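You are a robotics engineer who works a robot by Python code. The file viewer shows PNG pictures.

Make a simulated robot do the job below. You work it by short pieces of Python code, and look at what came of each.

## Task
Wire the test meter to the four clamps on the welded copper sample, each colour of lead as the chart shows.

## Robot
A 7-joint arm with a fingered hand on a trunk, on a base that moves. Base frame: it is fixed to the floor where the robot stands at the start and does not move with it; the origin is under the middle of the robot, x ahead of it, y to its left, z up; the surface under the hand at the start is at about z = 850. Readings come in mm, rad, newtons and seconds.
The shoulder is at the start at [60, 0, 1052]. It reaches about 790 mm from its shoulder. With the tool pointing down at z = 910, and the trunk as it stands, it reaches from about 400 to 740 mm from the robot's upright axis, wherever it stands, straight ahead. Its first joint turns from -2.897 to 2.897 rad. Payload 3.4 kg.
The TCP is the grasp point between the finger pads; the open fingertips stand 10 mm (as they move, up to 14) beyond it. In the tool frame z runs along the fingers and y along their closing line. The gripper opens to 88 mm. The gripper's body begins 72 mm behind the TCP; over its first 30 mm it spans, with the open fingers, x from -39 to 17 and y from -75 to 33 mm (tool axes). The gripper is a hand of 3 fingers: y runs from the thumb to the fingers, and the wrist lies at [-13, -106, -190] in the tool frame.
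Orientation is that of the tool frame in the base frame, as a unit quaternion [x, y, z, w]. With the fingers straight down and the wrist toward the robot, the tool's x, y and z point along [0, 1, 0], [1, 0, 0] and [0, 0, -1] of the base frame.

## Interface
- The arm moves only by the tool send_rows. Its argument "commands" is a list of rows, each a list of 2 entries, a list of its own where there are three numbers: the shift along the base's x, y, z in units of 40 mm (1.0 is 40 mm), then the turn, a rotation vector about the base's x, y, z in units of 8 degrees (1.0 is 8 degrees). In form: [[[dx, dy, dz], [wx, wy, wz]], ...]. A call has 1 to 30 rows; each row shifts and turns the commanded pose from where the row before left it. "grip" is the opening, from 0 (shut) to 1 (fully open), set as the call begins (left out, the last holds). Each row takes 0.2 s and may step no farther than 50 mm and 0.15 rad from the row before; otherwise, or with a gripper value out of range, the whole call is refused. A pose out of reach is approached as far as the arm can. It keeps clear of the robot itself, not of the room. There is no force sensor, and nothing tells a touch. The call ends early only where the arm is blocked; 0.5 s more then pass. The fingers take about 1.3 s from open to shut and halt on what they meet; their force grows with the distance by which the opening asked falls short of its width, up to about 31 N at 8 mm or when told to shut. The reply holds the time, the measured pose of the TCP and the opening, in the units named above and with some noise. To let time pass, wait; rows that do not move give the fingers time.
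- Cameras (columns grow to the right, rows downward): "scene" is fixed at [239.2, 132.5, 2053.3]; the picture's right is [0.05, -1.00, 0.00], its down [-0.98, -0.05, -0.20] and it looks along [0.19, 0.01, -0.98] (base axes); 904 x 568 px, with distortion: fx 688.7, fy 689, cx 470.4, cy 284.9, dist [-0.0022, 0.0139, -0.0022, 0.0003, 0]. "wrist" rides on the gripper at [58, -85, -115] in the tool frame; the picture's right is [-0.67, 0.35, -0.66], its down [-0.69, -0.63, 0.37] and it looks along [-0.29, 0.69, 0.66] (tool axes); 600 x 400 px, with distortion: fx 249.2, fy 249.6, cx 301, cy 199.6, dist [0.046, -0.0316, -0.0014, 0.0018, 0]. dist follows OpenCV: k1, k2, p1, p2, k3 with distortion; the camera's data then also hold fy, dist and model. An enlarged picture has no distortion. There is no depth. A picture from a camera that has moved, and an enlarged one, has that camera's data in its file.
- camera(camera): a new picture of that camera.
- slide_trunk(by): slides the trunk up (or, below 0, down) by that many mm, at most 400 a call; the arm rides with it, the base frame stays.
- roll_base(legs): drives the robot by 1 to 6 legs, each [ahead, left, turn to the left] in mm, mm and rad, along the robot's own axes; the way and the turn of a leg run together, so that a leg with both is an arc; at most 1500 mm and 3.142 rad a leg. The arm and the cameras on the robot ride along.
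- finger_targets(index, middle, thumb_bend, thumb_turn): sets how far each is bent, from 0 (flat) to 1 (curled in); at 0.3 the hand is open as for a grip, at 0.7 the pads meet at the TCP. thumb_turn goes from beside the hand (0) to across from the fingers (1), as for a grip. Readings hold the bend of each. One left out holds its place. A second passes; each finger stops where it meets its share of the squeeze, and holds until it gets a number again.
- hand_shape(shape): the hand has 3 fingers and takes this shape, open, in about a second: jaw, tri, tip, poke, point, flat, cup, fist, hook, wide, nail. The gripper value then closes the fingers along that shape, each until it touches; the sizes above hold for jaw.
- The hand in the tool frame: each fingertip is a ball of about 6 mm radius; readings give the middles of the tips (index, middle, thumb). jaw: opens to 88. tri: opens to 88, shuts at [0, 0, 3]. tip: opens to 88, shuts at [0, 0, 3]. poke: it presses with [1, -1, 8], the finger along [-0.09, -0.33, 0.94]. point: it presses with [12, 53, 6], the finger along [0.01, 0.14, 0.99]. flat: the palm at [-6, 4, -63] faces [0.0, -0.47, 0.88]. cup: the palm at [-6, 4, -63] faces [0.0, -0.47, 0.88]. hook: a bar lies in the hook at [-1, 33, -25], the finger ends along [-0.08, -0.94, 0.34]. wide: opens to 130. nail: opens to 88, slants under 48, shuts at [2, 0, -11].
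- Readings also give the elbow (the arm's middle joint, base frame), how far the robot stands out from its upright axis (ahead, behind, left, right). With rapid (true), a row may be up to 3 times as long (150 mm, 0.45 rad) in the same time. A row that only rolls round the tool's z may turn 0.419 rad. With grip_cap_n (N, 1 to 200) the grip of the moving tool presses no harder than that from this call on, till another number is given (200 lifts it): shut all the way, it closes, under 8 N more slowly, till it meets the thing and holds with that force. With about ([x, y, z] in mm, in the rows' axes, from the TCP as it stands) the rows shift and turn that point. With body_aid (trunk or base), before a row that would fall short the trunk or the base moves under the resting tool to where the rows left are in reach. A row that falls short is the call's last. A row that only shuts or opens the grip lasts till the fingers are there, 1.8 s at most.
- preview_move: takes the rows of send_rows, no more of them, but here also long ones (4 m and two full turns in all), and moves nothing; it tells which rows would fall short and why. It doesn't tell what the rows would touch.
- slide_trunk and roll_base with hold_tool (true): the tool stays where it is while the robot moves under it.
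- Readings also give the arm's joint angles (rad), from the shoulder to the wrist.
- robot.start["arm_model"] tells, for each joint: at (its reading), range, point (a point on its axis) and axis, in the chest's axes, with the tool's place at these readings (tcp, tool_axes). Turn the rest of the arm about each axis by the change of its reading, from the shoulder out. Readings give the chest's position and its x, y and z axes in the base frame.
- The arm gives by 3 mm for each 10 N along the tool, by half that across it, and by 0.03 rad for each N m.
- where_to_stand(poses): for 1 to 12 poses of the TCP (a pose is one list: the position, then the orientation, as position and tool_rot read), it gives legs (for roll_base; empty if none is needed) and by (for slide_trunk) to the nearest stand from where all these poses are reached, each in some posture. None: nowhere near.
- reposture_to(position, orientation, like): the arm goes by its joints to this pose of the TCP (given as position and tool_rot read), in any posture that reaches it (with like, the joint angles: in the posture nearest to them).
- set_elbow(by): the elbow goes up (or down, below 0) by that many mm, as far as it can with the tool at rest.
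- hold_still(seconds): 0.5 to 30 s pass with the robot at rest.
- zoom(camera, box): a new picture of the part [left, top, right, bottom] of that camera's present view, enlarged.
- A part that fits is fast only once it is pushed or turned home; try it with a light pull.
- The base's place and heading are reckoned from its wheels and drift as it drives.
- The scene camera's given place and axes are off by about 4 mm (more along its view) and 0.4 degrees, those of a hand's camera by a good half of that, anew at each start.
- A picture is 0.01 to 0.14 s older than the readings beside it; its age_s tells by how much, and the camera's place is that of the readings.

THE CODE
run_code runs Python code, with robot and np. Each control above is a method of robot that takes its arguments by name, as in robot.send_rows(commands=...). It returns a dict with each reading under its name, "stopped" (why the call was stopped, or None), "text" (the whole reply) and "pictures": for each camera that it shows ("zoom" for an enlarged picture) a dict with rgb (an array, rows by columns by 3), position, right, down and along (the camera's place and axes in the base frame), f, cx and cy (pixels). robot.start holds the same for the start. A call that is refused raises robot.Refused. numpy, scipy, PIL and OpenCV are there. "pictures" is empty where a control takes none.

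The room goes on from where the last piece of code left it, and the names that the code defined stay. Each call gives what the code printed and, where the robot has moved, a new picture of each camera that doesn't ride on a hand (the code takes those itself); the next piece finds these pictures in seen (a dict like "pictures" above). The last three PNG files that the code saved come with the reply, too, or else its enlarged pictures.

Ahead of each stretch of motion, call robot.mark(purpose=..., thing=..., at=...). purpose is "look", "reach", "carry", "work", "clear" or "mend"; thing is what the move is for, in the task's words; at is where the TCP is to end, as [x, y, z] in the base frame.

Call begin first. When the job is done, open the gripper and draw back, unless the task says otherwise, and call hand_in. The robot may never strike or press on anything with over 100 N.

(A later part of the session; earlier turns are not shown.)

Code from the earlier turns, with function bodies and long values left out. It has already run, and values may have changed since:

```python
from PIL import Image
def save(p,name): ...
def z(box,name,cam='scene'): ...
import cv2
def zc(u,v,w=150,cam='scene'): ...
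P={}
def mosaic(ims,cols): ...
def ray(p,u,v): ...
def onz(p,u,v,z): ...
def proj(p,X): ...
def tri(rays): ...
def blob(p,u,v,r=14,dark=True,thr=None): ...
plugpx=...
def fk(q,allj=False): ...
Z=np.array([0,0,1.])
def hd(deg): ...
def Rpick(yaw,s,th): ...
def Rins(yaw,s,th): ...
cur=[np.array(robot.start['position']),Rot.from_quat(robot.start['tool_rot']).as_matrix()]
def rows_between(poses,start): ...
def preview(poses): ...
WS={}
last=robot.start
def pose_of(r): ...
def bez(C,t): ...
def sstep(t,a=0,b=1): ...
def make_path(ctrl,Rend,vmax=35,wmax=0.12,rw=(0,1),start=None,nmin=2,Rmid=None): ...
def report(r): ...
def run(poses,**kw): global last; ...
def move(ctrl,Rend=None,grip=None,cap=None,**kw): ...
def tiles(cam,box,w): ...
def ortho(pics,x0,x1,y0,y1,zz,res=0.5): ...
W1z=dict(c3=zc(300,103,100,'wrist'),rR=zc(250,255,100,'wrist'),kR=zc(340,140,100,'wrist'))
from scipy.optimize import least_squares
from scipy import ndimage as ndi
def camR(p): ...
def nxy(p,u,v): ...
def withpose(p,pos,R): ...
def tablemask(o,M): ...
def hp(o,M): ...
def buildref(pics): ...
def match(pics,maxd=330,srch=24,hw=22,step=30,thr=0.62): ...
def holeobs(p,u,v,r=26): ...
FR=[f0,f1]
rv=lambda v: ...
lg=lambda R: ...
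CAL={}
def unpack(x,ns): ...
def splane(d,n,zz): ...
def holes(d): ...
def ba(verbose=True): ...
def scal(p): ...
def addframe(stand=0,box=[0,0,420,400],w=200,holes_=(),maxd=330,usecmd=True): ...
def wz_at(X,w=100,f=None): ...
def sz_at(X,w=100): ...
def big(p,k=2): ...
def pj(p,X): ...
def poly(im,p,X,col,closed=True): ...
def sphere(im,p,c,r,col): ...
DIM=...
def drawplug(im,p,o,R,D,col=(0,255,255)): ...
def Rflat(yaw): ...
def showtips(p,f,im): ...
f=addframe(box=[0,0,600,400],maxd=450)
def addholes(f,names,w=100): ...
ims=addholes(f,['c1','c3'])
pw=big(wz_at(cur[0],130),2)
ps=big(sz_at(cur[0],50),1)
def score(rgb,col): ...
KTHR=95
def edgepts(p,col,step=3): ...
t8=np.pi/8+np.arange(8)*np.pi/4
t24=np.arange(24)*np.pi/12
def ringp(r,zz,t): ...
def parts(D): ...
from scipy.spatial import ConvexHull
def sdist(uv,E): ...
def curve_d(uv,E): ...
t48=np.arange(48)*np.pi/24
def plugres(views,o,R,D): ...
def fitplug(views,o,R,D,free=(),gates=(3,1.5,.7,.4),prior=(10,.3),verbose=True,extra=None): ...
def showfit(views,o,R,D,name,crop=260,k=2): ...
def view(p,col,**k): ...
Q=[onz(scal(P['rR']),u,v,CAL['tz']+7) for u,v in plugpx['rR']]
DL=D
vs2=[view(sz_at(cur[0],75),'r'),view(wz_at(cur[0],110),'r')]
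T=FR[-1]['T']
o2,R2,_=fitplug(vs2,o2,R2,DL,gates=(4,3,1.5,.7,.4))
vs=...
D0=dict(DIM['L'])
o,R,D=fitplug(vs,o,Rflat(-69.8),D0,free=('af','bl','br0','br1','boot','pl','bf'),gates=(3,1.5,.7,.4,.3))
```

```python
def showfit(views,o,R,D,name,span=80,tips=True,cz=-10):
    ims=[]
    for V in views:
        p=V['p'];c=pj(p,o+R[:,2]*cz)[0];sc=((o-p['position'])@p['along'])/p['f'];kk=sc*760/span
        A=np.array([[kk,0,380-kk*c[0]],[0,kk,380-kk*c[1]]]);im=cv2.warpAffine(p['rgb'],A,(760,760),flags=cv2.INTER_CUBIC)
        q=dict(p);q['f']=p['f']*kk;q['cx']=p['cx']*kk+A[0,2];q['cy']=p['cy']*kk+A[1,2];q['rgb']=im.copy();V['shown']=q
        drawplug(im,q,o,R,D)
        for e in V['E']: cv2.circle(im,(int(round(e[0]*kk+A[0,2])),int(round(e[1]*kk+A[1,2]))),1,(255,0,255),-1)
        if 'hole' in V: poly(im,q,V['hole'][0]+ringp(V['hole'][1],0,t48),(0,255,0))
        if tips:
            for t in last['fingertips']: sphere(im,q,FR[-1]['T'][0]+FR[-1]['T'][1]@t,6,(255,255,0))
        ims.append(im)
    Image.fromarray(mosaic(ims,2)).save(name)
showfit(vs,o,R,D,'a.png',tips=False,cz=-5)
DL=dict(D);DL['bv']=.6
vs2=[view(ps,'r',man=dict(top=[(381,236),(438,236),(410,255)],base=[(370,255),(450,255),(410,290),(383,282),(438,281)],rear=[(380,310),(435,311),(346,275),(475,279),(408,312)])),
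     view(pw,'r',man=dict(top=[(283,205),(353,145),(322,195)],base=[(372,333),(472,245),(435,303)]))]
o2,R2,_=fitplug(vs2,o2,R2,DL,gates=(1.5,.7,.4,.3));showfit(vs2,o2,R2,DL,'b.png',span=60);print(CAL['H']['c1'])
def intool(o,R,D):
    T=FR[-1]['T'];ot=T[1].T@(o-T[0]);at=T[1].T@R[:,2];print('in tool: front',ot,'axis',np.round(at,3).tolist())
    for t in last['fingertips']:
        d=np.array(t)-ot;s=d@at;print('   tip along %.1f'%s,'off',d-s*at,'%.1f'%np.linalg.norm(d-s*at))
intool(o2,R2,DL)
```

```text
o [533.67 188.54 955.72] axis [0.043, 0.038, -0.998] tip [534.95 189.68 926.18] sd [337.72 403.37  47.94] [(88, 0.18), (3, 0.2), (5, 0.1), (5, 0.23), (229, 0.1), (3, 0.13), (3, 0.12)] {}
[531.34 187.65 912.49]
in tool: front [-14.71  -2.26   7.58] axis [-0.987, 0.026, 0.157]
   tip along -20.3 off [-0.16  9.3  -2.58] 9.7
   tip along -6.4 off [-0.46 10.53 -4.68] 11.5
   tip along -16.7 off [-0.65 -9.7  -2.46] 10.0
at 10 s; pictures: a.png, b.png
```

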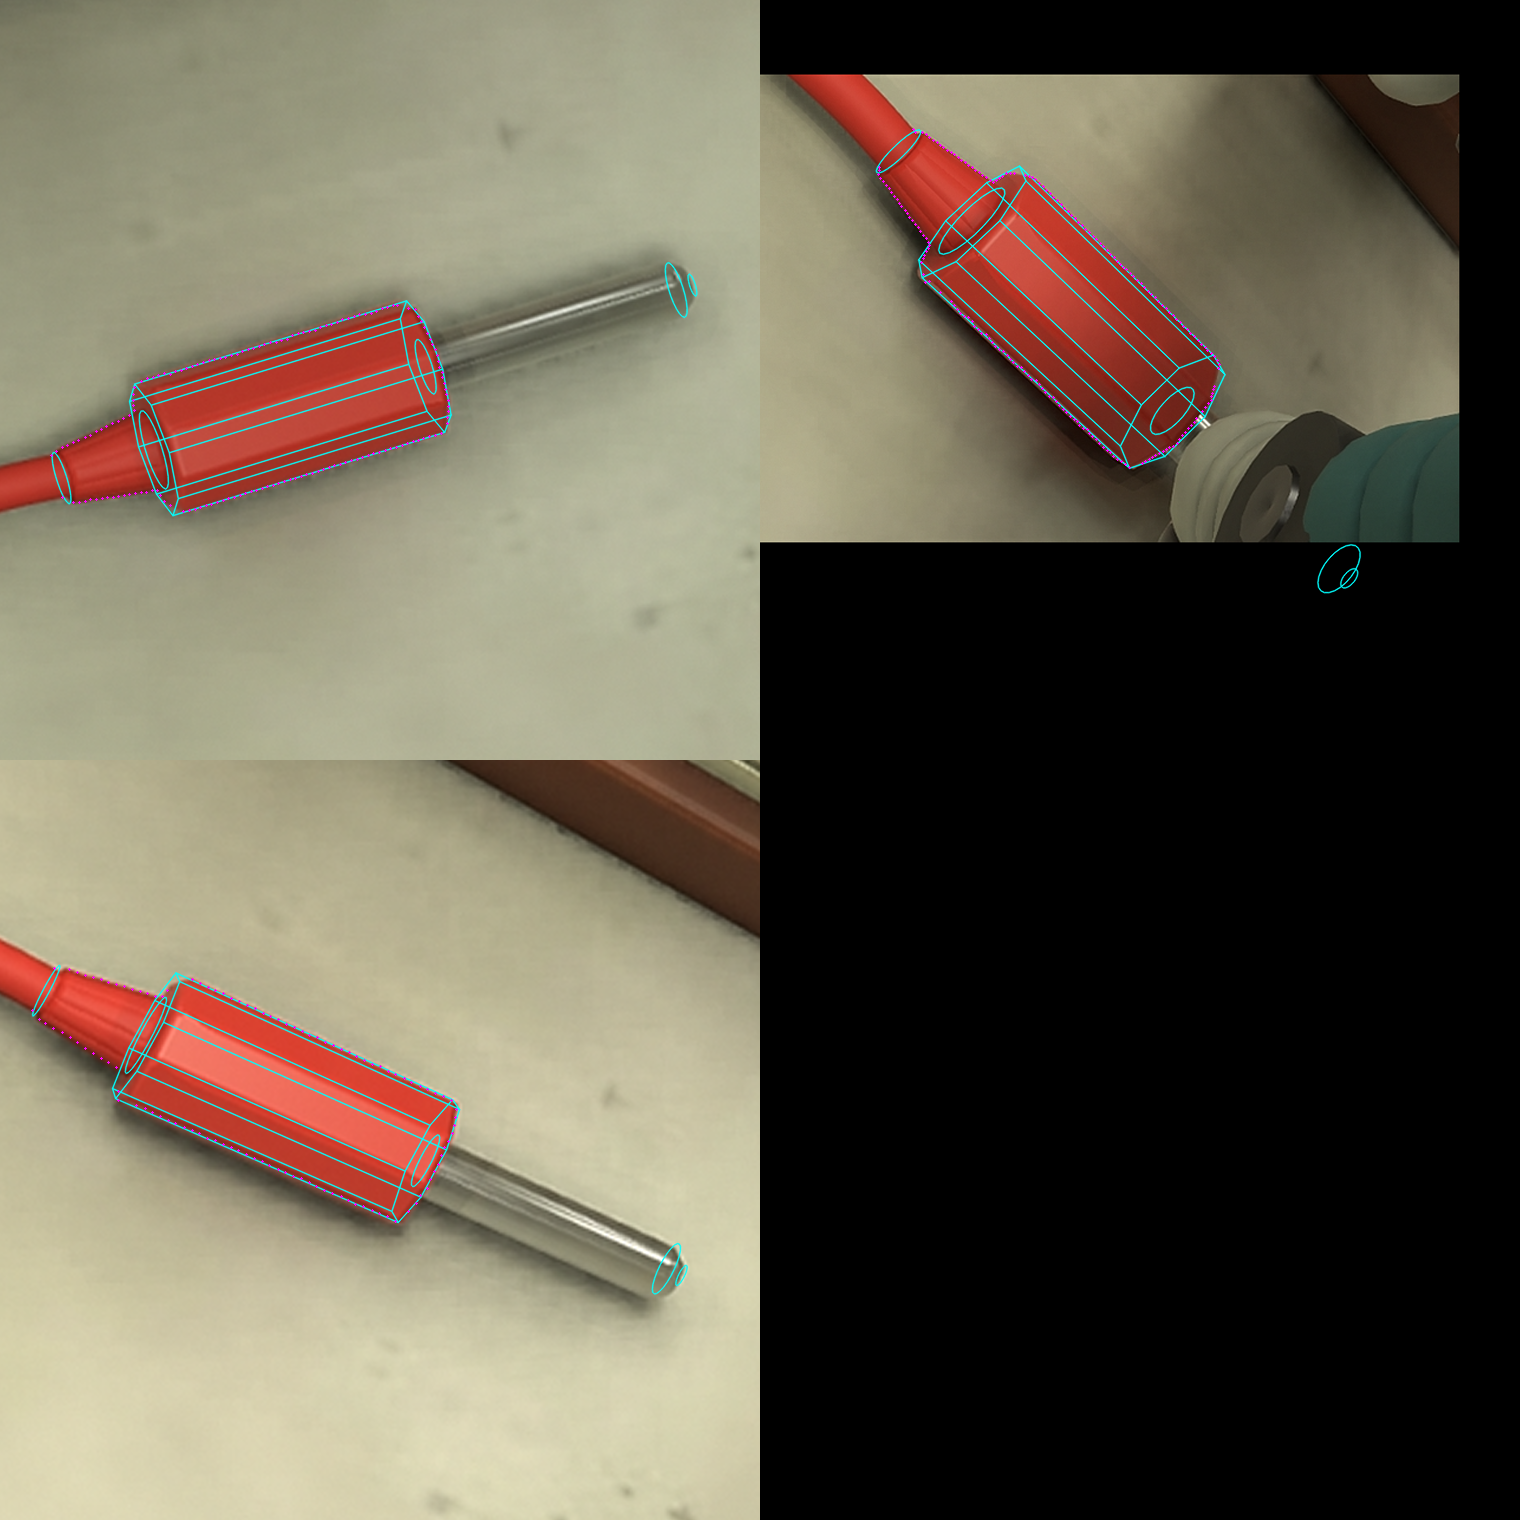

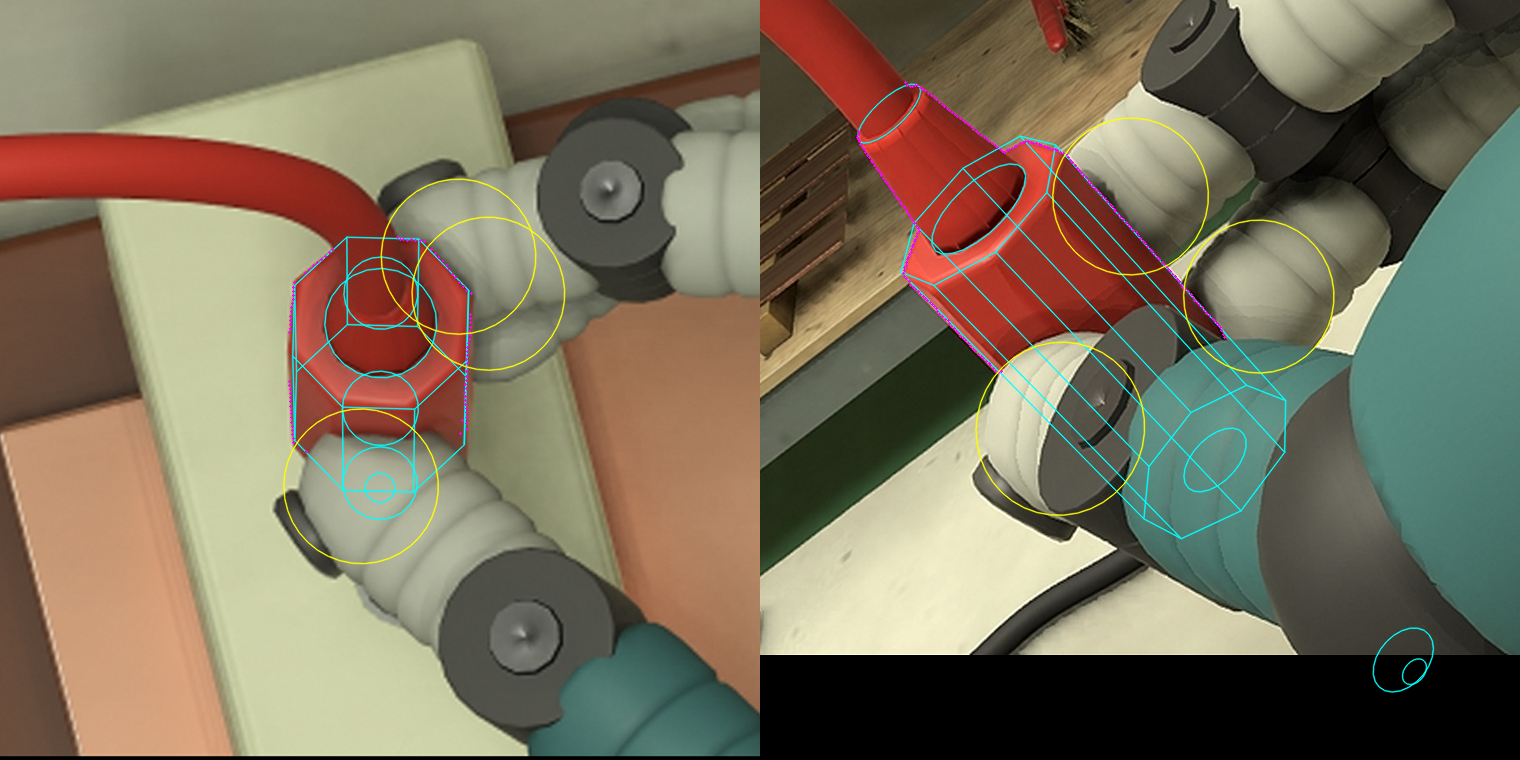

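```python
for rl in (-22,-15,15,22):
    D1=dict(DL);D1['af']=13.6
    oo,RR,DD=fitplug(vs,o,R@rv([0,0,np.radians(rl)]),D1,free=('af','bl','br0','br1','boot','pl','bf'),gates=(1.,.7,.4,.3));print(rl,np.degrees(np.arctan2(RR[2,1],RR[2,0])))
oo,RR,DD=fitplug(vs2,o2,R2,DL,free=('af','br0','br1','boot','bv'),gates=(1.,.7,.5,.4));showfit(vs2,oo,RR,DD,'b.png',span=50,tips=False,cz=-20)
```

```text
o [511.95 -93.41 858.37] axis [0.341, -0.94, 0.007] tip [ 522.14 -121.53  858.57] sd [ 96.53  75.39 643.2 ] [(159, 0.06), (2, 0.0), (212, 0.09), (2, 0.03), (90, 0.14)] {'af': np.float64(13.51), 'bl': np.float64(29.96), 'br0': np.float64(4.35), 'br1': np.float64(2.82), 'boot': np.float64(10.38), 'pl': np.float64(29.91), 'bf': np.float64(0.3)}
-22 24.275107818416984
o [511.95 -93.41 858.37] axis [0.341, -0.94, 0.007] tip [ 522.14 -121.53  858.57] sd [ 97.14  75.55 646.31] [(159, 0.06), (2, 0.0), (212, 0.09), (2, 0.03), (90, 0.14)] {'af': np.float64(13.51), 'bl': np.float64(29.96), 'br0': np.float64(4.35), 'br1': np.float64(2.82), 'boot': np.float64(10.38), 'pl': np.float64(29.91), 'bf': np.float64(0.3)}
-15 24.263398061047784
o [511.82 -93.41 859.14] axis [0.338, -0.941, 0.025] tip [ 521.83 -121.25  859.89] sd [41.77  1.5  74.06] [(156, 0.08), (2, 0.01), (197, 0.13), (2, 0.05), (111, 0.12)] {'af': np.float64(13.37), 'bl': np.float64(30.09), 'br0': np.float64(4.3), 'br1': np.float64(2.82), 'boot': np.float64(10.21), 'pl': np.float64(29.59), 'bf': np.float64(0.4)}
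15 7.90377491406459
o [511.95 -93.41 858.37] axis [0.341, -0.94, 0.007] tip [ 522.14 -121.53  858.57] sd [ 96.45  75.37 642.79] [(159, 0.06), (2, 0.0), (212, 0.09), (2, 0.03), (90, 0.14)] {'af': np.float64(13.51), 'bl': np.float64(29.96), 'br0': np.float64(4.35), 'br1': np.float64(2.82), 'boot': np.float64(10.38), 'pl': np.float64(29.91), 'bf': np.float64(0.3)}
22 -20.723172692630225
o [533.31 188.52 955.67] axis [0.03, 0.036, -0.999] tip [534.2  189.59 926.12] sd [173.59 128.12  55.37] [(110, 0.13), (3, 0.11), (5, 0.08), (5, 0.16), (229, 0.1), (3, 0.08), (3, 0.09)] {'af': np.float64(13.6), 'br0': np.float64(4.27), 'br1': np.float64(2.94), 'boot': np.float64(9.97), 'bv': np.float64(0.49)}
at 10 s; pictures: b.png
```

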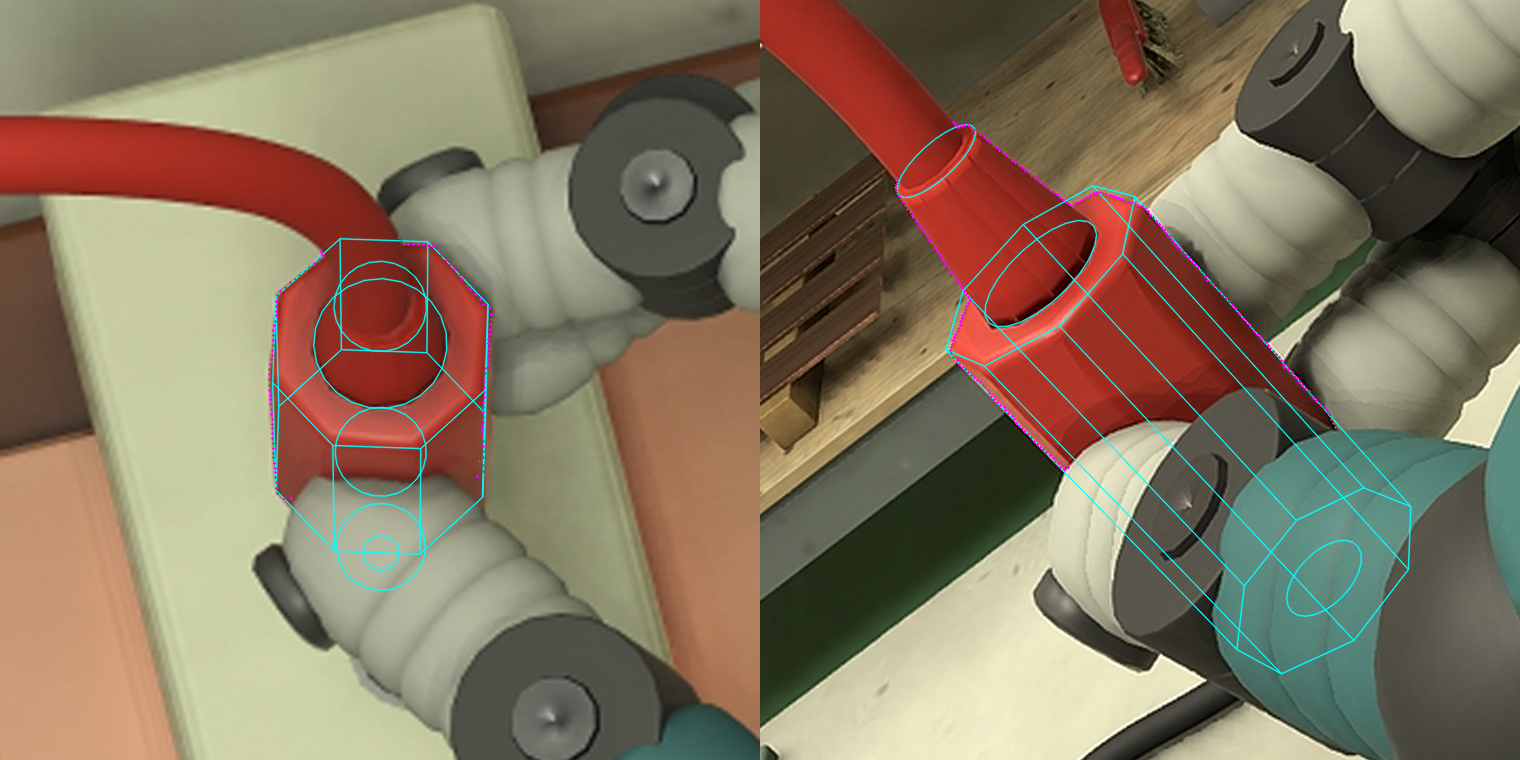

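```python
DIM['L'].update(af=13.6,bl=30.,boot=10.,br0=4.35,br1=2.9,pl=29.9,bv=.5,bf=.3)
DL=DIM['L']
vs2[0]['E0']=edgepts(ps,'r');vs2[1]['E0']=edgepts(pw,'r')
o2,R2,_=fitplug(vs2,oo,RR,DL,gates=(1.,.7,.5,.4))
PL={}
def keep(o,R):
    T=FR[-1]['T'];sp_,sR_=CAL['stand'][FR[-1]['stand']];pw_=sR_@T[0]+sp_;Rw=sR_@T[1]
    PL['o']=Rw.T@(o-pw_);PL['R']=Rw.T@R
def guess():
    T=FR[-1]['T'];sp_,sR_=CAL['stand'][FR[-1]['stand']];pw_=sR_@T[0]+sp_;Rw=sR_@T[1]
    return pw_+Rw@PL['o'],Rw@PL['R']
def align(o,R,D,H,gap,rot=True):
    sp_,sR_=CAL['stand'][FR[-1]['stand']]
    a=R[:,2];tip=o+a*D['pl'];ax=np.cross(a,-Z);ang=np.arcsin(np.linalg.norm(ax));dR=rv(ax/np.linalg.norm(ax)*ang) if rot else np.eye(3)
    pt=sR_@FR[-1]['T'][0]+sp_
    pn=H+[0,0,gap]+dR@(pt-tip)
    print('tip-hole',tip-H,'lean %.1f'%np.degrees(ang),'shift',pn-pt)
    return cur[0]+sR_.T@(pn-pt),sR_.T@dR@sR_@cur[1]
keep(o2,R2)
pn,Rn=align(o2,R2,DL,CAL['H']['c1'],3)
r=move([pn+[0,0,4],pn],Rn,vmax=8,nmin=3)
def measure(col,D,hname,hs=(),man=({},{}),stand=0,new=True,gates=(2,1.2,.7,.4),span=50):
    global VS
    if new:
        f=addframe(stand=stand,box=[0,0,600,400],maxd=450)
        if hs: Image.fromarray(mosaic(addholes(f,hs),2)).save('c.png')
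        ba(1)
        o,R=guess();c=o-R[:,2]*(20 if PL.get('s',-1)<0 else 5)
        VS=[view(sz_at(o-R[:,2]*20,60),col),view(wz_at(c,110 if PL.get('s',-1)<0 else 140),col)]
    o,R=guess()
    for V,m in zip(VS,man): V['man']=m;V['hole']=(CAL['H'][hname],D['pr']+.62)
    o,R,_=fitplug(VS,o,R,D,gates=gates);showfit(VS,o,R,D,'b.png',span=span,tips=False,cz=-20 if PL.get('s',-1)<0 else -5)
    keep(o,R);H=CAL['H'][hname]
    print('TIP-HOLE',o+R[:,2]*D['pl']-H,'front-hole',o-H,'in tool',PL['o'],np.round(PL['R'][:,2],3).tolist())
    for t in last['fingertips']:
        d=np.array(t)-PL['o'];s=d@PL['R'][:,2];print('   tip along %.1f'%s,'off',d-s*PL['R'][:,2],end='')
    print()
    return o,R
o2,R2=measure('r',DL,'c1')
```

```text
o [533.45 188.57 955.8 ] axis [0.034, 0.038, -0.999] tip [534.47 189.69 925.94] sd [143.36  37.47  65.39] [(110, 0.12), (3, 0.14), (5, 0.12), (5, 0.16), (229, 0.1), (3, 0.06), (3, 0.1)] {}
tip-hole [ 3.13  2.04 13.45] lean 2.9 shift [ -1.58  -0.34 -10.2 ]
t 11.6 pos [532.6 181.  962.1] err [ 1.48 -2.21  0.57] roterr(deg) [-0.04 -0.2  -0.14] w 6.4 stopped None
  tips [[5.2, 6.5, 1.8], [-8.9, 8.1, 1.9], [0.1, -11.8, 2.3]] q [-0.464, 0.581, -0.351, 2.218, 2.688, 1.182, -1.316]
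scene [ 0.21  1.09 -3.    1.7  -1.45 -4.13] tz 850.30+-0.87 zc 912.52 zm 930.00+-5.00 mount [ 0.46  0.87  0.33  1.11 -0.25 -1.14] sd [0.59 1.38 0.68 1.34 1.31 1.52] nom [-0.1   0.22  0.39  1.84  2.29 -1.07] stands []
 true-cmd [ 0.87 -1.43 -0.18] [ 0.02 -0.17 -0.12] true-meas [-0.62  0.78 -0.75] [0.06 0.03 0.02] true-pic [-0.    0.69  1.62] [-0.06  0.04 -0.02] med 0.07 207 {}
o [532.53 187.95 945.24] axis [0.056, 0.005, -0.998] tip [534.2  188.09 915.39] sd [8280.18 5309.73  155.17] [(84, 0.22), (131, 0.09)] {}
TIP-HOLE [2.85 0.4  2.87] front-hole [ 1.18  0.26 32.72] in tool [-15.06  -1.34   8.33] [-0.983, 0.067, 0.173]
   tip along -20.5 off [ 0.11  9.22 -2.99]   tip along -6.5 off [-0.25  9.88 -5.3 ]   tip along -16.6 off [-1.2  -9.34 -3.15]
at 12 s; pictures: scene, b.png
```

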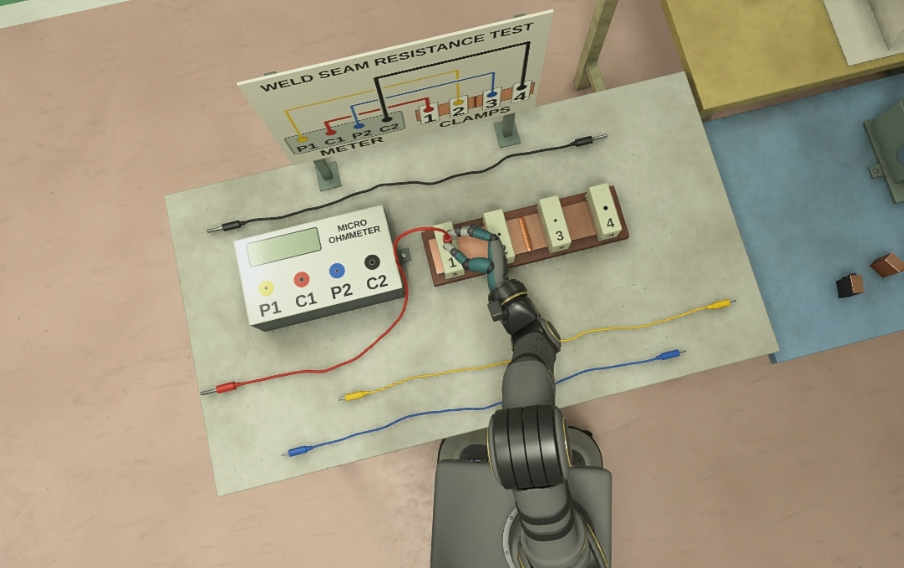

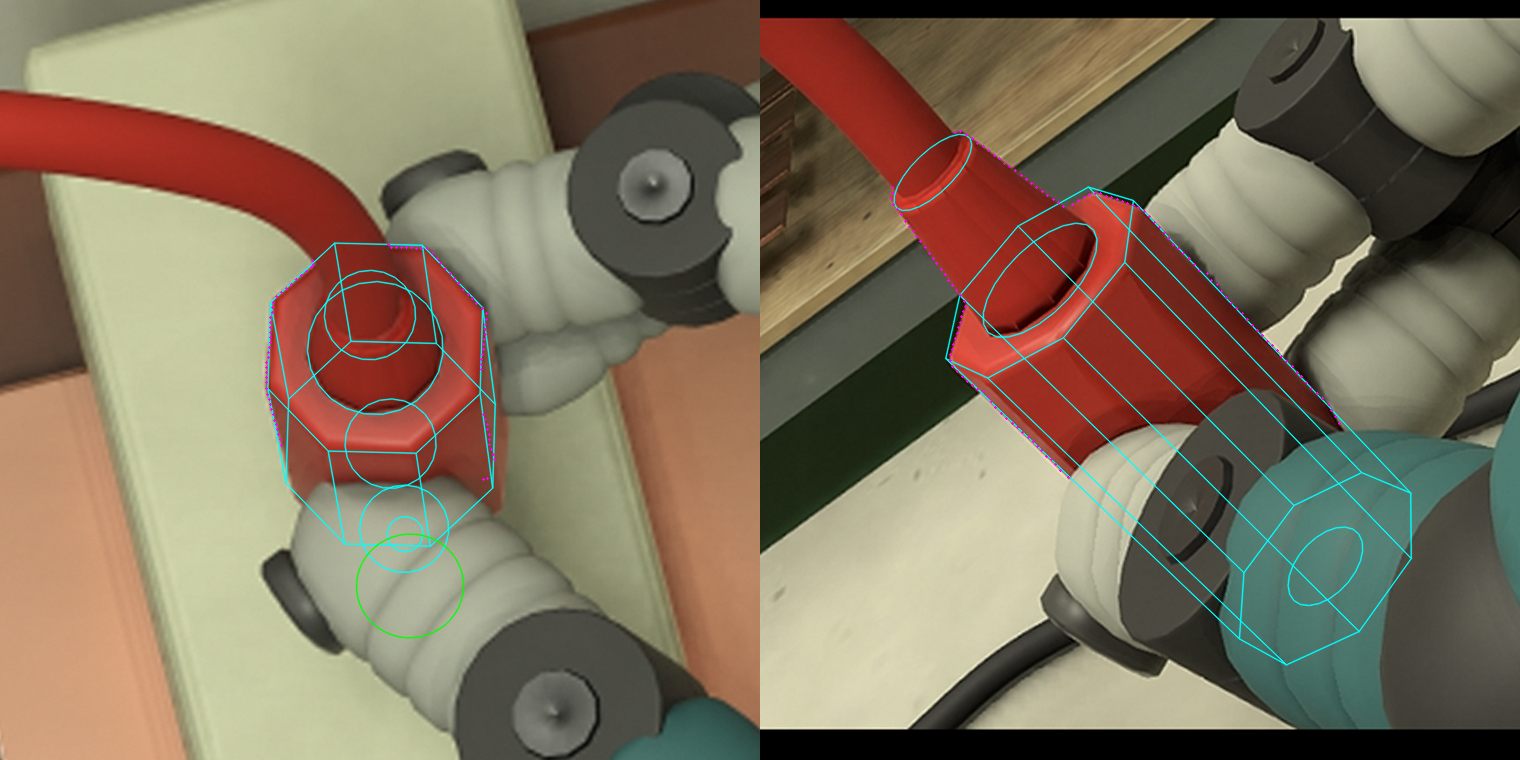

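```python
def chan(f,col):
    r,g,b=f[...,0],f[...,1],f[...,2]
    return dict(r=r-g,y=(r+g)/2-b,b=b-r,k=-(r+g+b)/3)[col]
def isplug(f,col):
    r,g,b=f[...,0]+3,f[...,1]+3,f[...,2]+3
    if col=='r': return (r>1.55*g)&(g<1.45*b)
    if col=='y': return (r>1.6*b)&(g>1.45*b)&(r>g*1.0)
    if col=='b': return (b>1.35*r)&(b>1.12*g)
    if col=='k': return np.maximum(np.maximum(r,g),b)<KTHR
def rapid(p,col,o,R,D,rng):
    sc=((o-p['position'])@p['along'])/p['f'];uv=[pj(p,o+b@R.T) for b in parts(D)[:2]];E=[];Nn=[]
    for i in (0,1):
        h=uv[i][ConvexHull(uv[i]).vertices]
        for a,b in zip(h,np.roll(h,-1,0)):
            L=np.linalg.norm(b-a);n=int(L*sc/0.35+np.random.rand())
            if n<1: continue
            pts=a+(b-a)*((np.arange(n)+.5)/n)[:,None];nn=np.array([b[1]-a[1],a[0]-b[0]])/L
            pts=pts[sdist(uv[1-i],pts)*sc>.3];E+=list(pts);Nn+=[nn]*len(pts)
    E=np.array(E);Nn=np.array(Nn);st=0.04/sc
    ts=np.arange(-(rng+.8)/sc,(rng+.4)/sc,st);XY=E[:,None]+ts[None,:,None]*Nn[:,None]
    f=cv2.GaussianBlur(p['rgb'].astype(np.float32),(0,0),0.7)
    pr=cv2.remap(f,XY[...,0].astype(np.float32),XY[...,1].astype(np.float32),cv2.INTER_LINEAR,borderMode=cv2.BORDER_REPLICATE)
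    c=ndi.gaussian_filter1d(chan(pr,col),2,axis=1);ip=isplug(pr,col);out=[]
    k=6;d=c[:,:-2*k]-c[:,2*k:];g=-np.gradient(c,axis=1)
    for i in range(len(E)):
        best=None
        for j in range(20,len(ts)-10):
            if g[i,j]>=g[i,j-1] and g[i,j]>g[i,j+1] and d[i,j-k]>14 and ip[i,j-18:j-6].mean()>.6 and ip[i,j+4:j+10].mean()<.3:
                if best is None or g[i,j]>g[i,best]: best=j
        if best is not None:
            w=np.clip(g[i,best-5:best+6],0,None)**2;out.append(E[i]+Nn[i]*(w*ts[best-5:best+6]).sum()/w.sum())
    return np.array(out).reshape(-1,2)
def fit2(views,col,o,R,D,rngs=(2,1.2,.8,.5),free=(),prior=(10,.3),extra=None):
    o0=o.copy()
    for i,g in enumerate(rngs):
        for V in views: V['E']=V['E0']=rapid(V['p'],col,o,R,D,g)
        o,R,D2=fitplug(views,o,R,D,gates=(g,g*.7),verbose=(i==len(rngs)-1),free=free,prior=prior,extra=extra)
        if free: D=D2
    return o,R,D
def unshow(V,pts):
    q=V['shown'];p=V['p'];pts=np.array(pts,float).reshape(-1,2)%760
    return (pts-[q['cx'],q['cy']])/q['f']*p['f']+[p['cx'],p['cy']]
def measure(col,D,hname,hs=(),man=None,stand=0,new=True,rngs=(2,1.2,.8,.5),span=50,cz=None,extra=None):
    global VS
    s=np.sign(PL['R'][0,2])
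    if new:
        f=addframe(stand=stand,box=[0,0,600,400],maxd=450)
        if hs: Image.fromarray(mosaic(addholes(f,hs),2)).save('c.png')
        ba(1)
        o,R=guess();c=o-R[:,2]*(20 if s<0 else 5)
        VS=[dict(p=sz_at(o-R[:,2]*20,60)),dict(p=wz_at(c,110 if s<0 else 200))]
    o,R=guess()
    if man:
        for V,m in zip(VS,man): V['man']={k:unshow(V,v) for k,v in m.items()}
    for V in VS: V['hole']=(CAL['H'][hname],D['pr']+.62)
    o,R,_=fit2(VS,col,o,R,D,rngs,extra=extra);showfit(VS,o,R,D,'b.png',span=span,tips=False,cz=cz if cz is not None else (-20 if s<0 else -8))
    keep(o,R);H=CAL['H'][hname]
    print('TIP-HOLE',o+R[:,2]*D['pl']-H,'front-hole',o-H,'in tool',PL['o'],np.round(PL['R'][:,2],3).tolist())
    for t in last['fingertips']:
        d=np.array(t)-PL['o'];s=d@PL['R'][:,2];print('   tip along %.1f'%s,'off',d-s*PL['R'][:,2],end='')
    print()
    return o,R
o2,R2=measure('r',DL,'c1',new=False)
```

```text
o [531.07 187.06 945.26] axis [0.005, -0.027, -1.0] tip [531.23 186.26 915.37] sd [180.15  92.04   2.94] [(100, 0.07), (151, 0.04)] {}
TIP-HOLE [-0.12 -1.43  2.85] front-hole [-0.28 -0.63 32.74] in tool [-15.26  -2.4    7.01] [-0.991, 0.031, 0.127]
   tip along -20.7 off [-0.04  9.54 -2.59]   tip along -6.6 off [-0.21 10.71 -4.27]   tip along -16.1 off [-0.62 -8.9  -2.67]
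at 12 s; pictures: b.png
```

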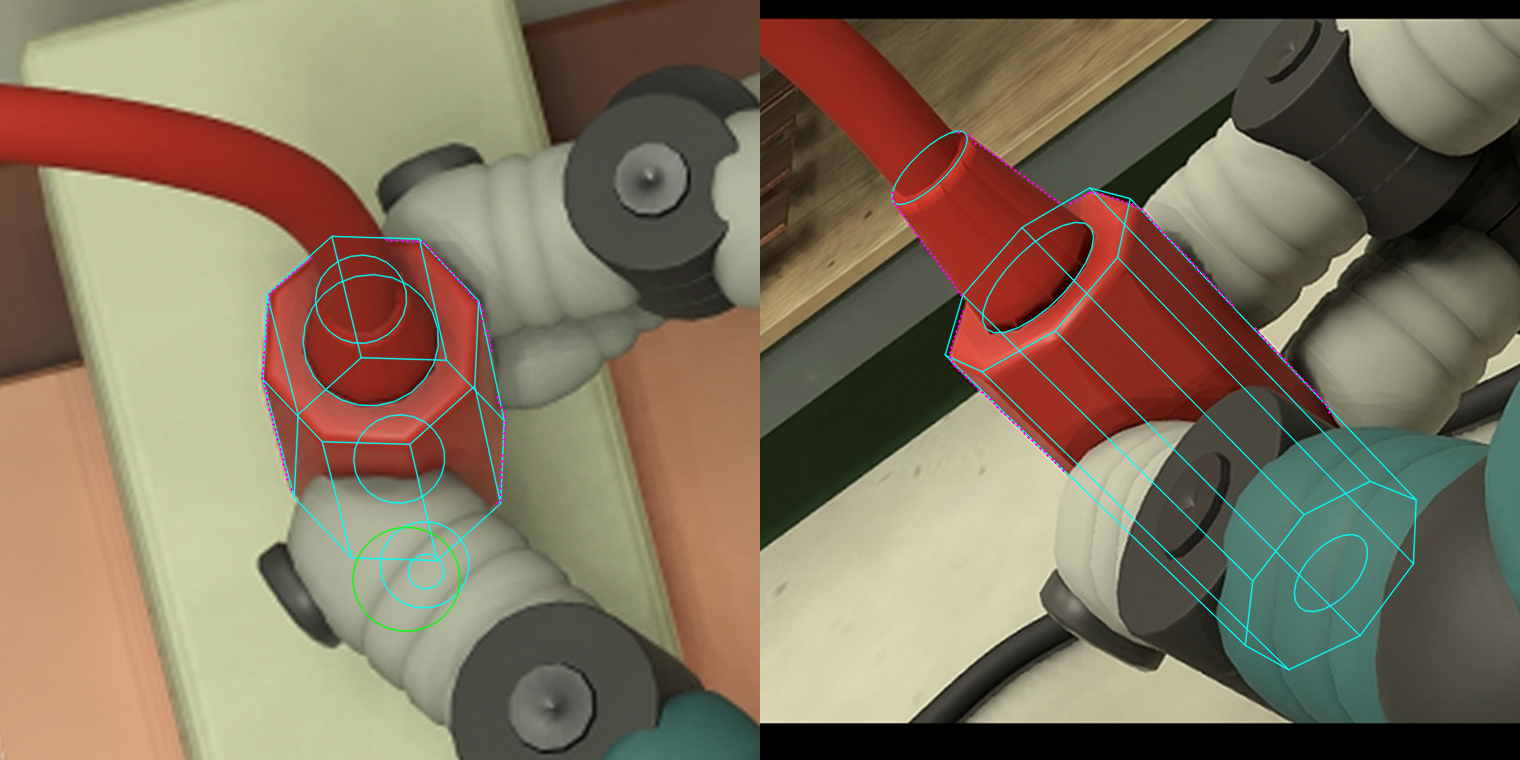

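```python
pn,Rn=align(o2,R2,DL,CAL['H']['c1'],1.5)
robot.mark(purpose='work',thing='red plug into clamp 1',at=list(map(float,pn-[0,0,32])))
r=run([(pn+[0,0,.5],Rn),(pn,Rn),(pn-[0,0,1.5],Rn),(pn-[0,0,4],Rn),(pn-[0,0,6.5],Rn)])
o2,R2=measure('r',DL,'c1')
```

```text
tip-hole [-0.12 -1.43  2.85] lean 1.6 shift [ 0.36  0.2  -1.49]
t 13.2 pos [531.5 181.3 954.3] err [ 0.03 -2.11  0.76] roterr(deg) [-0.08  0.07  0.02] w 6.4 stopped None
  tips [[5.2, 6.5, 1.8], [-8.9, 8.1, 1.9], [0.1, -11.8, 2.3]] q [-0.454, 0.618, -0.337, 2.206, 2.697, 1.208, -1.299]
scene [ 0.4   0.91 -3.18  1.85 -1.34 -4.12] tz 850.37+-0.86 zc 912.57 zm 930.00+-5.00 mount [ 0.49  0.95  0.34  0.94 -0.43 -0.78] sd [0.56 1.38 0.67 1.27 1.22 1.37] nom [-0.18  0.26  0.43  1.5   1.69 -0.77] stands []
 true-cmd [ 0.44 -1.14 -0.19] [-0.07  0.15 -0.06] true-meas [ 0.41  0.97 -0.95] [ 0.    0.08 -0.08] true-pic [-0.51 -0.    1.58] [0.14 0.01 0.06] med 0.08 193 {}
o [531.19 187.88 937.25] axis [0.009, -0.012, -1.0] tip [531.45 187.51 907.36] sd [17.65 60.65 22.46] [(97, 0.09), (151, 0.05)] {}
TIP-HOLE [ 0.11 -0.16 -5.22] front-hole [-0.15  0.2  24.68] in tool [-15.38  -2.03   7.08] [-0.991, 0.048, 0.121]
   tip along -20.6 off [ 0.12  9.51 -2.77]   tip along -6.6 off [-0.03 10.44 -4.38]   tip along -16.4 off [-0.77 -8.99 -2.79]
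at 13 s; pictures: scene, b.png
```

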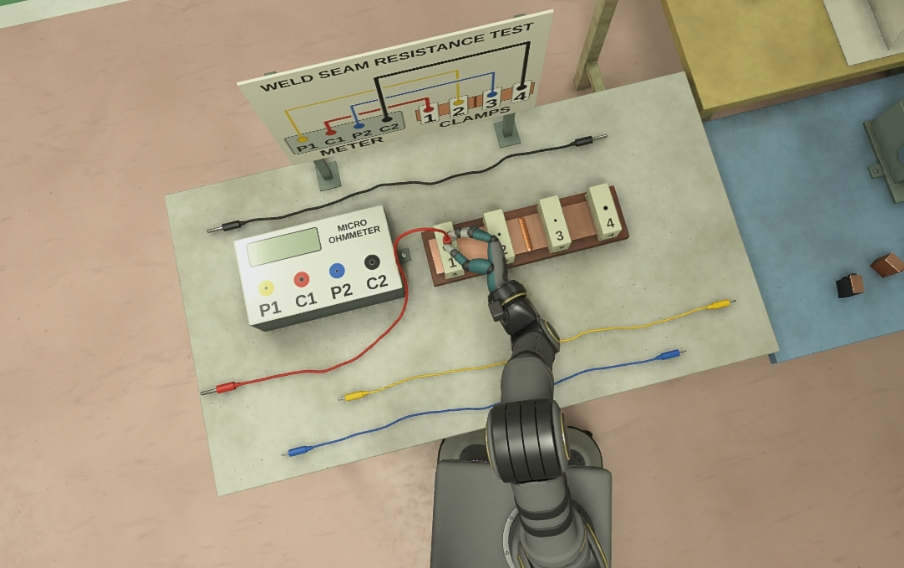

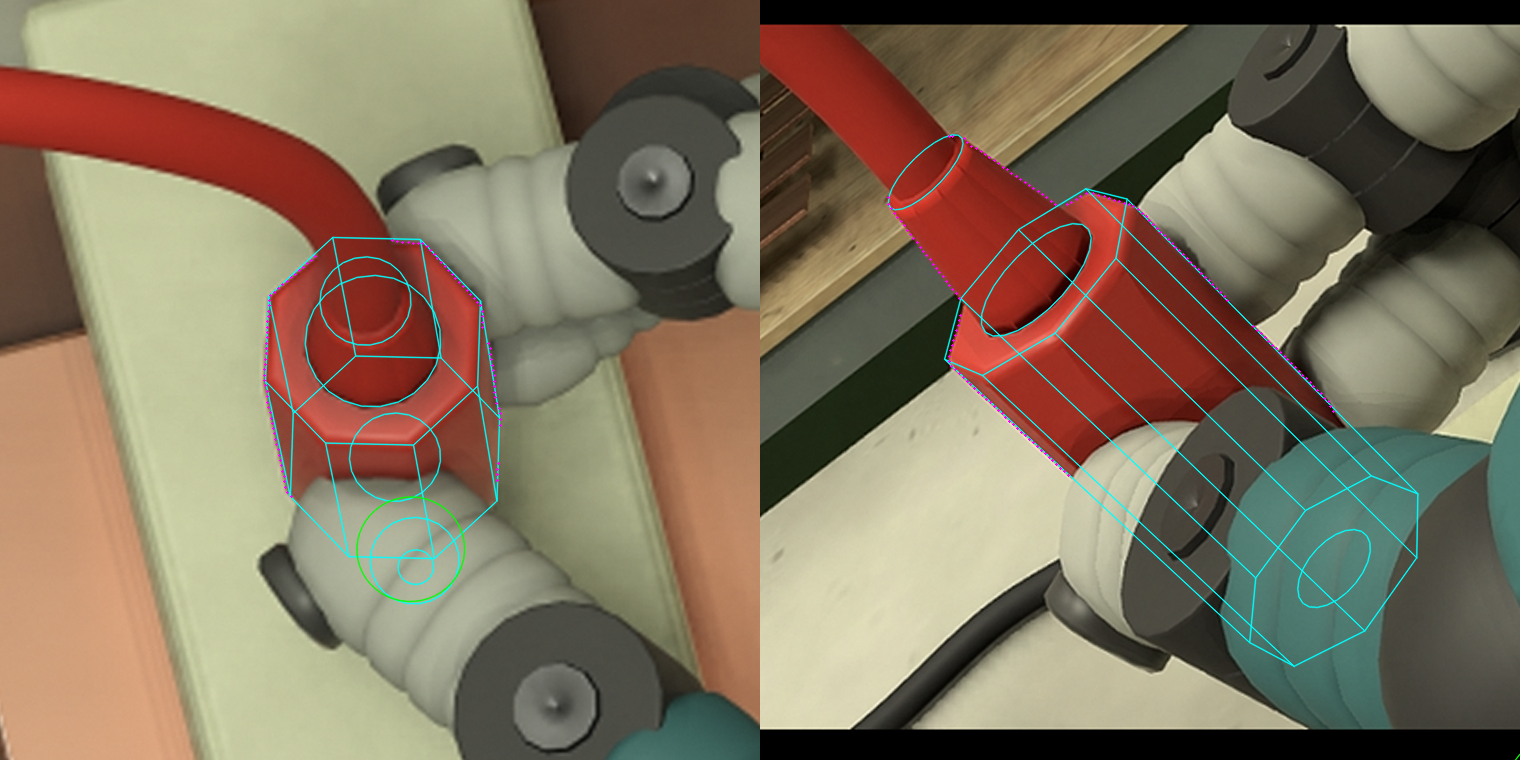

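```python
p0=cur[0].copy()
r=run([(p0-[0,0,d],cur[1]) for d in (3,8,13,18,22,25,26.5)])
o2,R2=measure('r',DL,'c1')
```

```text
t 15.2 pos [532.9 179.  930.8] err [ 1.43 -4.41  3.76] roterr(deg) [ 0.17 -0.15 -0.05] w 6.1 stopped None
  tips [[6.2, 6.4, 2.9], [-8.2, 6.4, 3.3], [2.0, -12.9, 1.7]] q [-0.436, 0.714, -0.316, 2.175, 2.73, 1.274, -1.321]
scene [ 0.33  1.06 -3.13  1.79 -1.34 -3.92] tz 850.23+-0.85 zc 912.45 zm 930.00+-5.00 mount [ 0.56  0.92  0.46  0.59 -0.26 -1.12] sd [0.55 1.38 0.66 1.21 1.14 1.27] nom [-0.2   0.27  0.47  1.11  1.86 -1.15] stands []
 true-cmd [ 1.15 -2.24  2.44] [ 0.15 -0.25 -0.21] true-meas [-0.27  2.17 -1.32] [-0.02 -0.11 -0.16] true-pic [-0.52 -0.3   0.72] [0.03 0.09 0.01] med 0.08 149 {}
o [532.   187.73 915.68] axis [0.021, 0.022, -1.0] tip [532.62 188.38 885.79] sd [549.14 388.42  14.49] [(94, 0.22), (152, 0.04)] {}
TIP-HOLE [  1.32   0.57 -26.65] front-hole [ 0.69 -0.08  3.23] in tool [-13.04  -2.44   7.62] [-0.988, 0.042, 0.151]
   tip along -19.3 off [ 0.14  9.66 -1.79]   tip along -5.1 off [-0.16  9.05 -3.55]   tip along -16.2 off [-0.95 -9.78 -3.47]
at 15 s; pictures: scene, b.png
```

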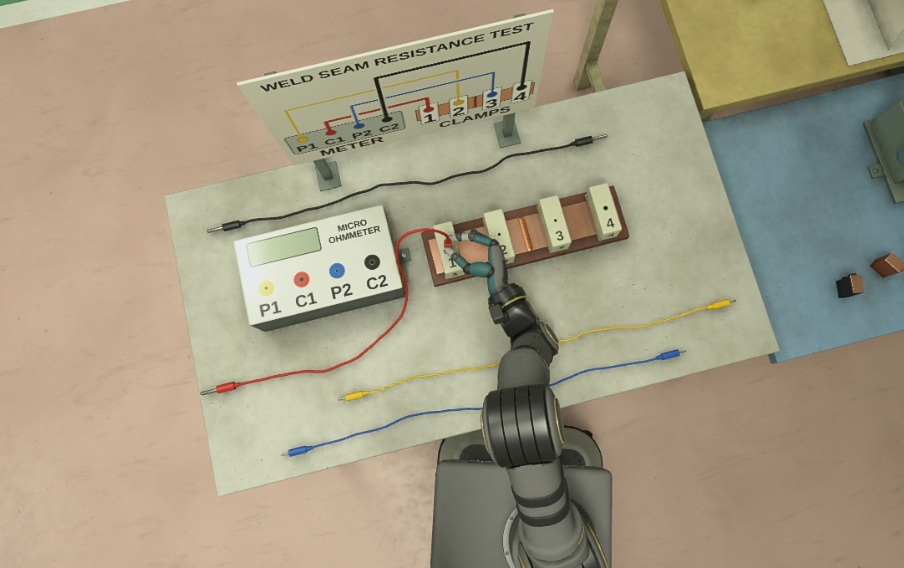

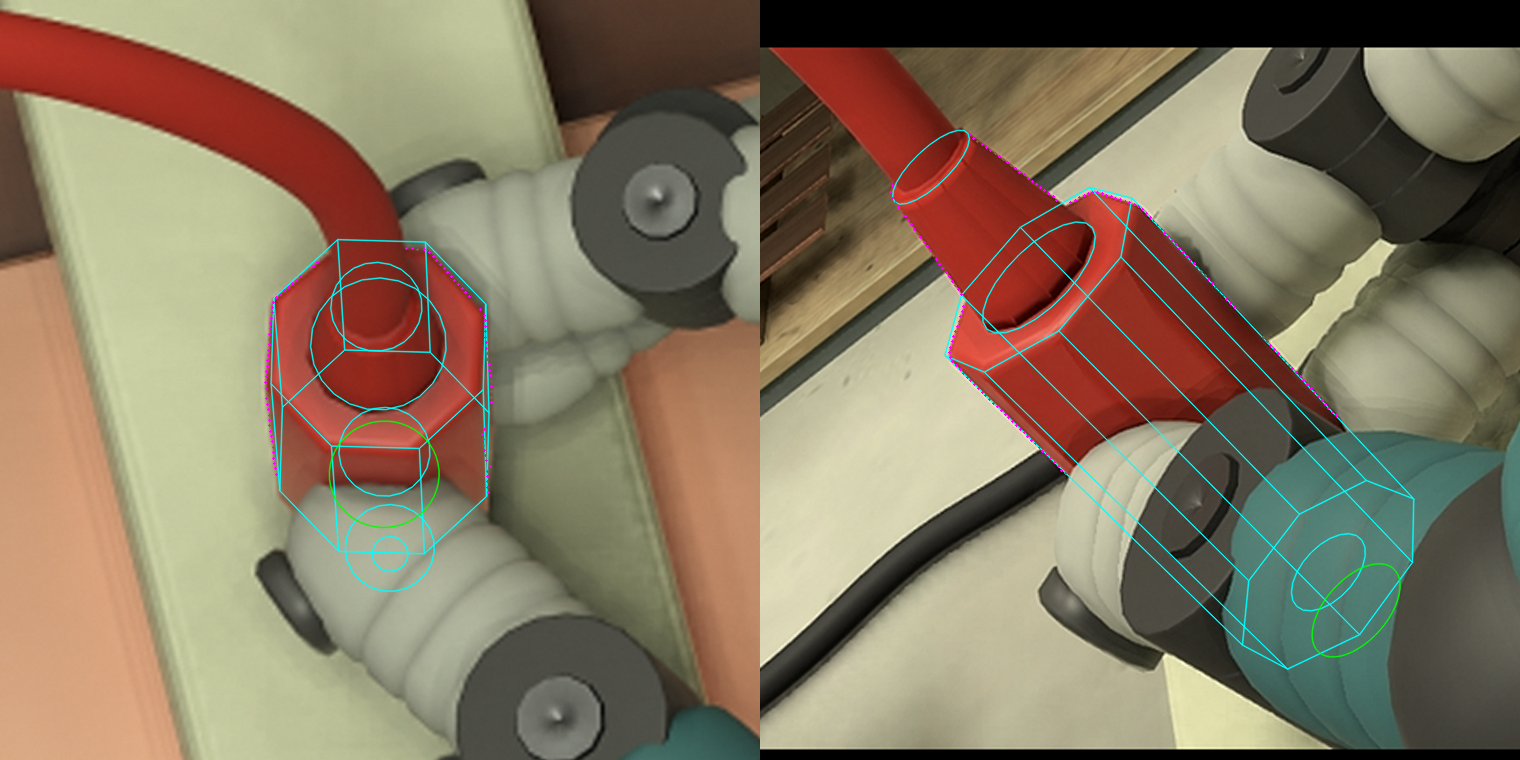

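```python
FR[-1]['usecmd']=False;ba(1)
VS[1]['p']=withpose(VS[1]['p'],*FR[-1]['cam']);VS[0]['p']=scal(VS[0]['p'])
o2,R2=measure('r',DL,'c1',new=False)
def measure(col,D,hname,hs=(),man=None,stand=0,new=True,rngs=(2,1.2,.8,.5),span=50,cz=None,extra=None,usecmd=True):
    global VS
    s=np.sign(PL['R'][0,2])
    if new:
        f=addframe(stand=stand,box=[0,0,600,400],maxd=450,usecmd=usecmd)
        if hs: Image.fromarray(mosaic(addholes(f,hs),2)).save('c.png')
        ba(1)
        o,R=guess();c=o-R[:,2]*(20 if s<0 else 5)
        VS=[dict(p=sz_at(o-R[:,2]*20,60)),dict(p=wz_at(c,110 if s<0 else 200))]
    o,R=guess()
    if man:
        for V,m in zip(VS,man): V['man']={k:unshow(V,v) for k,v in m.items()}
    for V in VS: V['hole']=(CAL['H'][hname],D['pr']+.62)
    o,R,_=fit2(VS,col,o,R,D,rngs,extra=extra);showfit(VS,o,R,D,'b.png',span=span,tips=False,cz=cz if cz is not None else (-20 if s<0 else -8))
    keep(o,R);H=CAL['H'][hname]
    print('TIP-HOLE',o+R[:,2]*D['pl']-H,'front-hole',o-H,'in tool',PL['o'],np.round(PL['R'][:,2],3).tolist())
    for t in last['fingertips']:
        d=np.array(t)-PL['o'];s=d@PL['R'][:,2];print('   tip along %.1f'%s,'off',d-s*PL['R'][:,2],end='')
    print()
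    return o,R
p0=cur[0].copy()
r=run([(p0+[-.4*d/3.5,.6*d/3.5,-d],cur[1]) for d in (1.5,3,3.5)])
o2,R2=measure('r',DL,'c1',usecmd=False,rngs=(3,2,1.2,.8,.5))
```

```text
scene [ 0.43  0.92 -3.49  1.72 -1.36 -4.15] tz 850.34+-0.85 zc 912.53 zm 930.00+-5.00 mount [ 0.39  0.89  0.44  0.75 -0.47 -0.79] sd [0.55 1.38 0.66 1.23 1.16 1.29] nom [-0.24  0.25  0.51  1.44  1.65 -0.89] stands []
 true-cmd [ 1.25 -2.54  2.92] [ 0.15 -0.24 -0.22] true-meas [-0.18  1.87 -0.84] [-0.02 -0.09 -0.17] true-pic [-0.49 -0.53  1.11] [0.03 0.12 0.02] med 0.08 149 {}
o [532.02 187.43 915.96] axis [0.021, 0.023, -1.0] tip [532.66 188.11 886.07] sd [220.66 191.43  29.76] [(87, 0.22), (152, 0.04)] {}
TIP-HOLE [  1.34   0.59 -26.46] front-hole [ 0.7  -0.09  3.43] in tool [-13.24  -2.5    7.61] [-0.987, 0.043, 0.152]
   tip along -19.5 off [ 0.15  9.73 -1.73]   tip along -5.3 off [-0.15  9.13 -3.51]   tip along -16.4 off [-0.94 -9.7  -3.41]
t 16.1 pos [533.2 180.5 927.6] err [ 2.13 -3.51  4.06] roterr(deg) [ 0.06 -0.14 -0.16] w 6.1 stopped None
  tips [[6.2, 6.4, 2.9], [-8.2, 6.4, 3.3], [0.4, -11.7, 1.9]] q [-0.436, 0.723, -0.314, 2.171, 2.733, 1.279, -1.325]
scene [ 0.48  0.83 -3.74  1.76 -1.37 -4.28] tz 850.41+-0.84 zc 912.59 zm 930.00+-5.00 mount [ 0.35  0.84  0.42  0.58 -0.36 -0.73] sd [0.55 1.38 0.65 1.19 1.12 1.23] nom [-0.27  0.24  0.52  1.33  1.73 -0.97] stands []
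 true-cmd [ 1.42 -2.95  3.53] [ 0.12 -0.22 -0.24] true-meas [-0.71  0.56 -0.53] [ 0.07 -0.08 -0.09] true-pic [-0.37  0.12  0.31] [0.   0.08 0.02] med 0.09 154 {}
o [531.97 187.66 912.82] axis [0.03, 0.022, -0.999] tip [532.86 188.3  882.94] sd [234.14 132.88  15.38] [(91, 0.18), (143, 0.05)] {}
TIP-HOLE [  1.53   0.89 -29.64] front-hole [0.65 0.25 0.24] in tool [-13.47  -2.33   7.75] [-0.987, 0.051, 0.155]
   tip along -19.7 off [ 0.22  9.74 -1.8 ]   tip along -5.4 off [-0.1   9.01 -3.61]   tip along -15.1 off [-0.99 -8.6  -3.52]
at 16 s; pictures: scene, b.png
```

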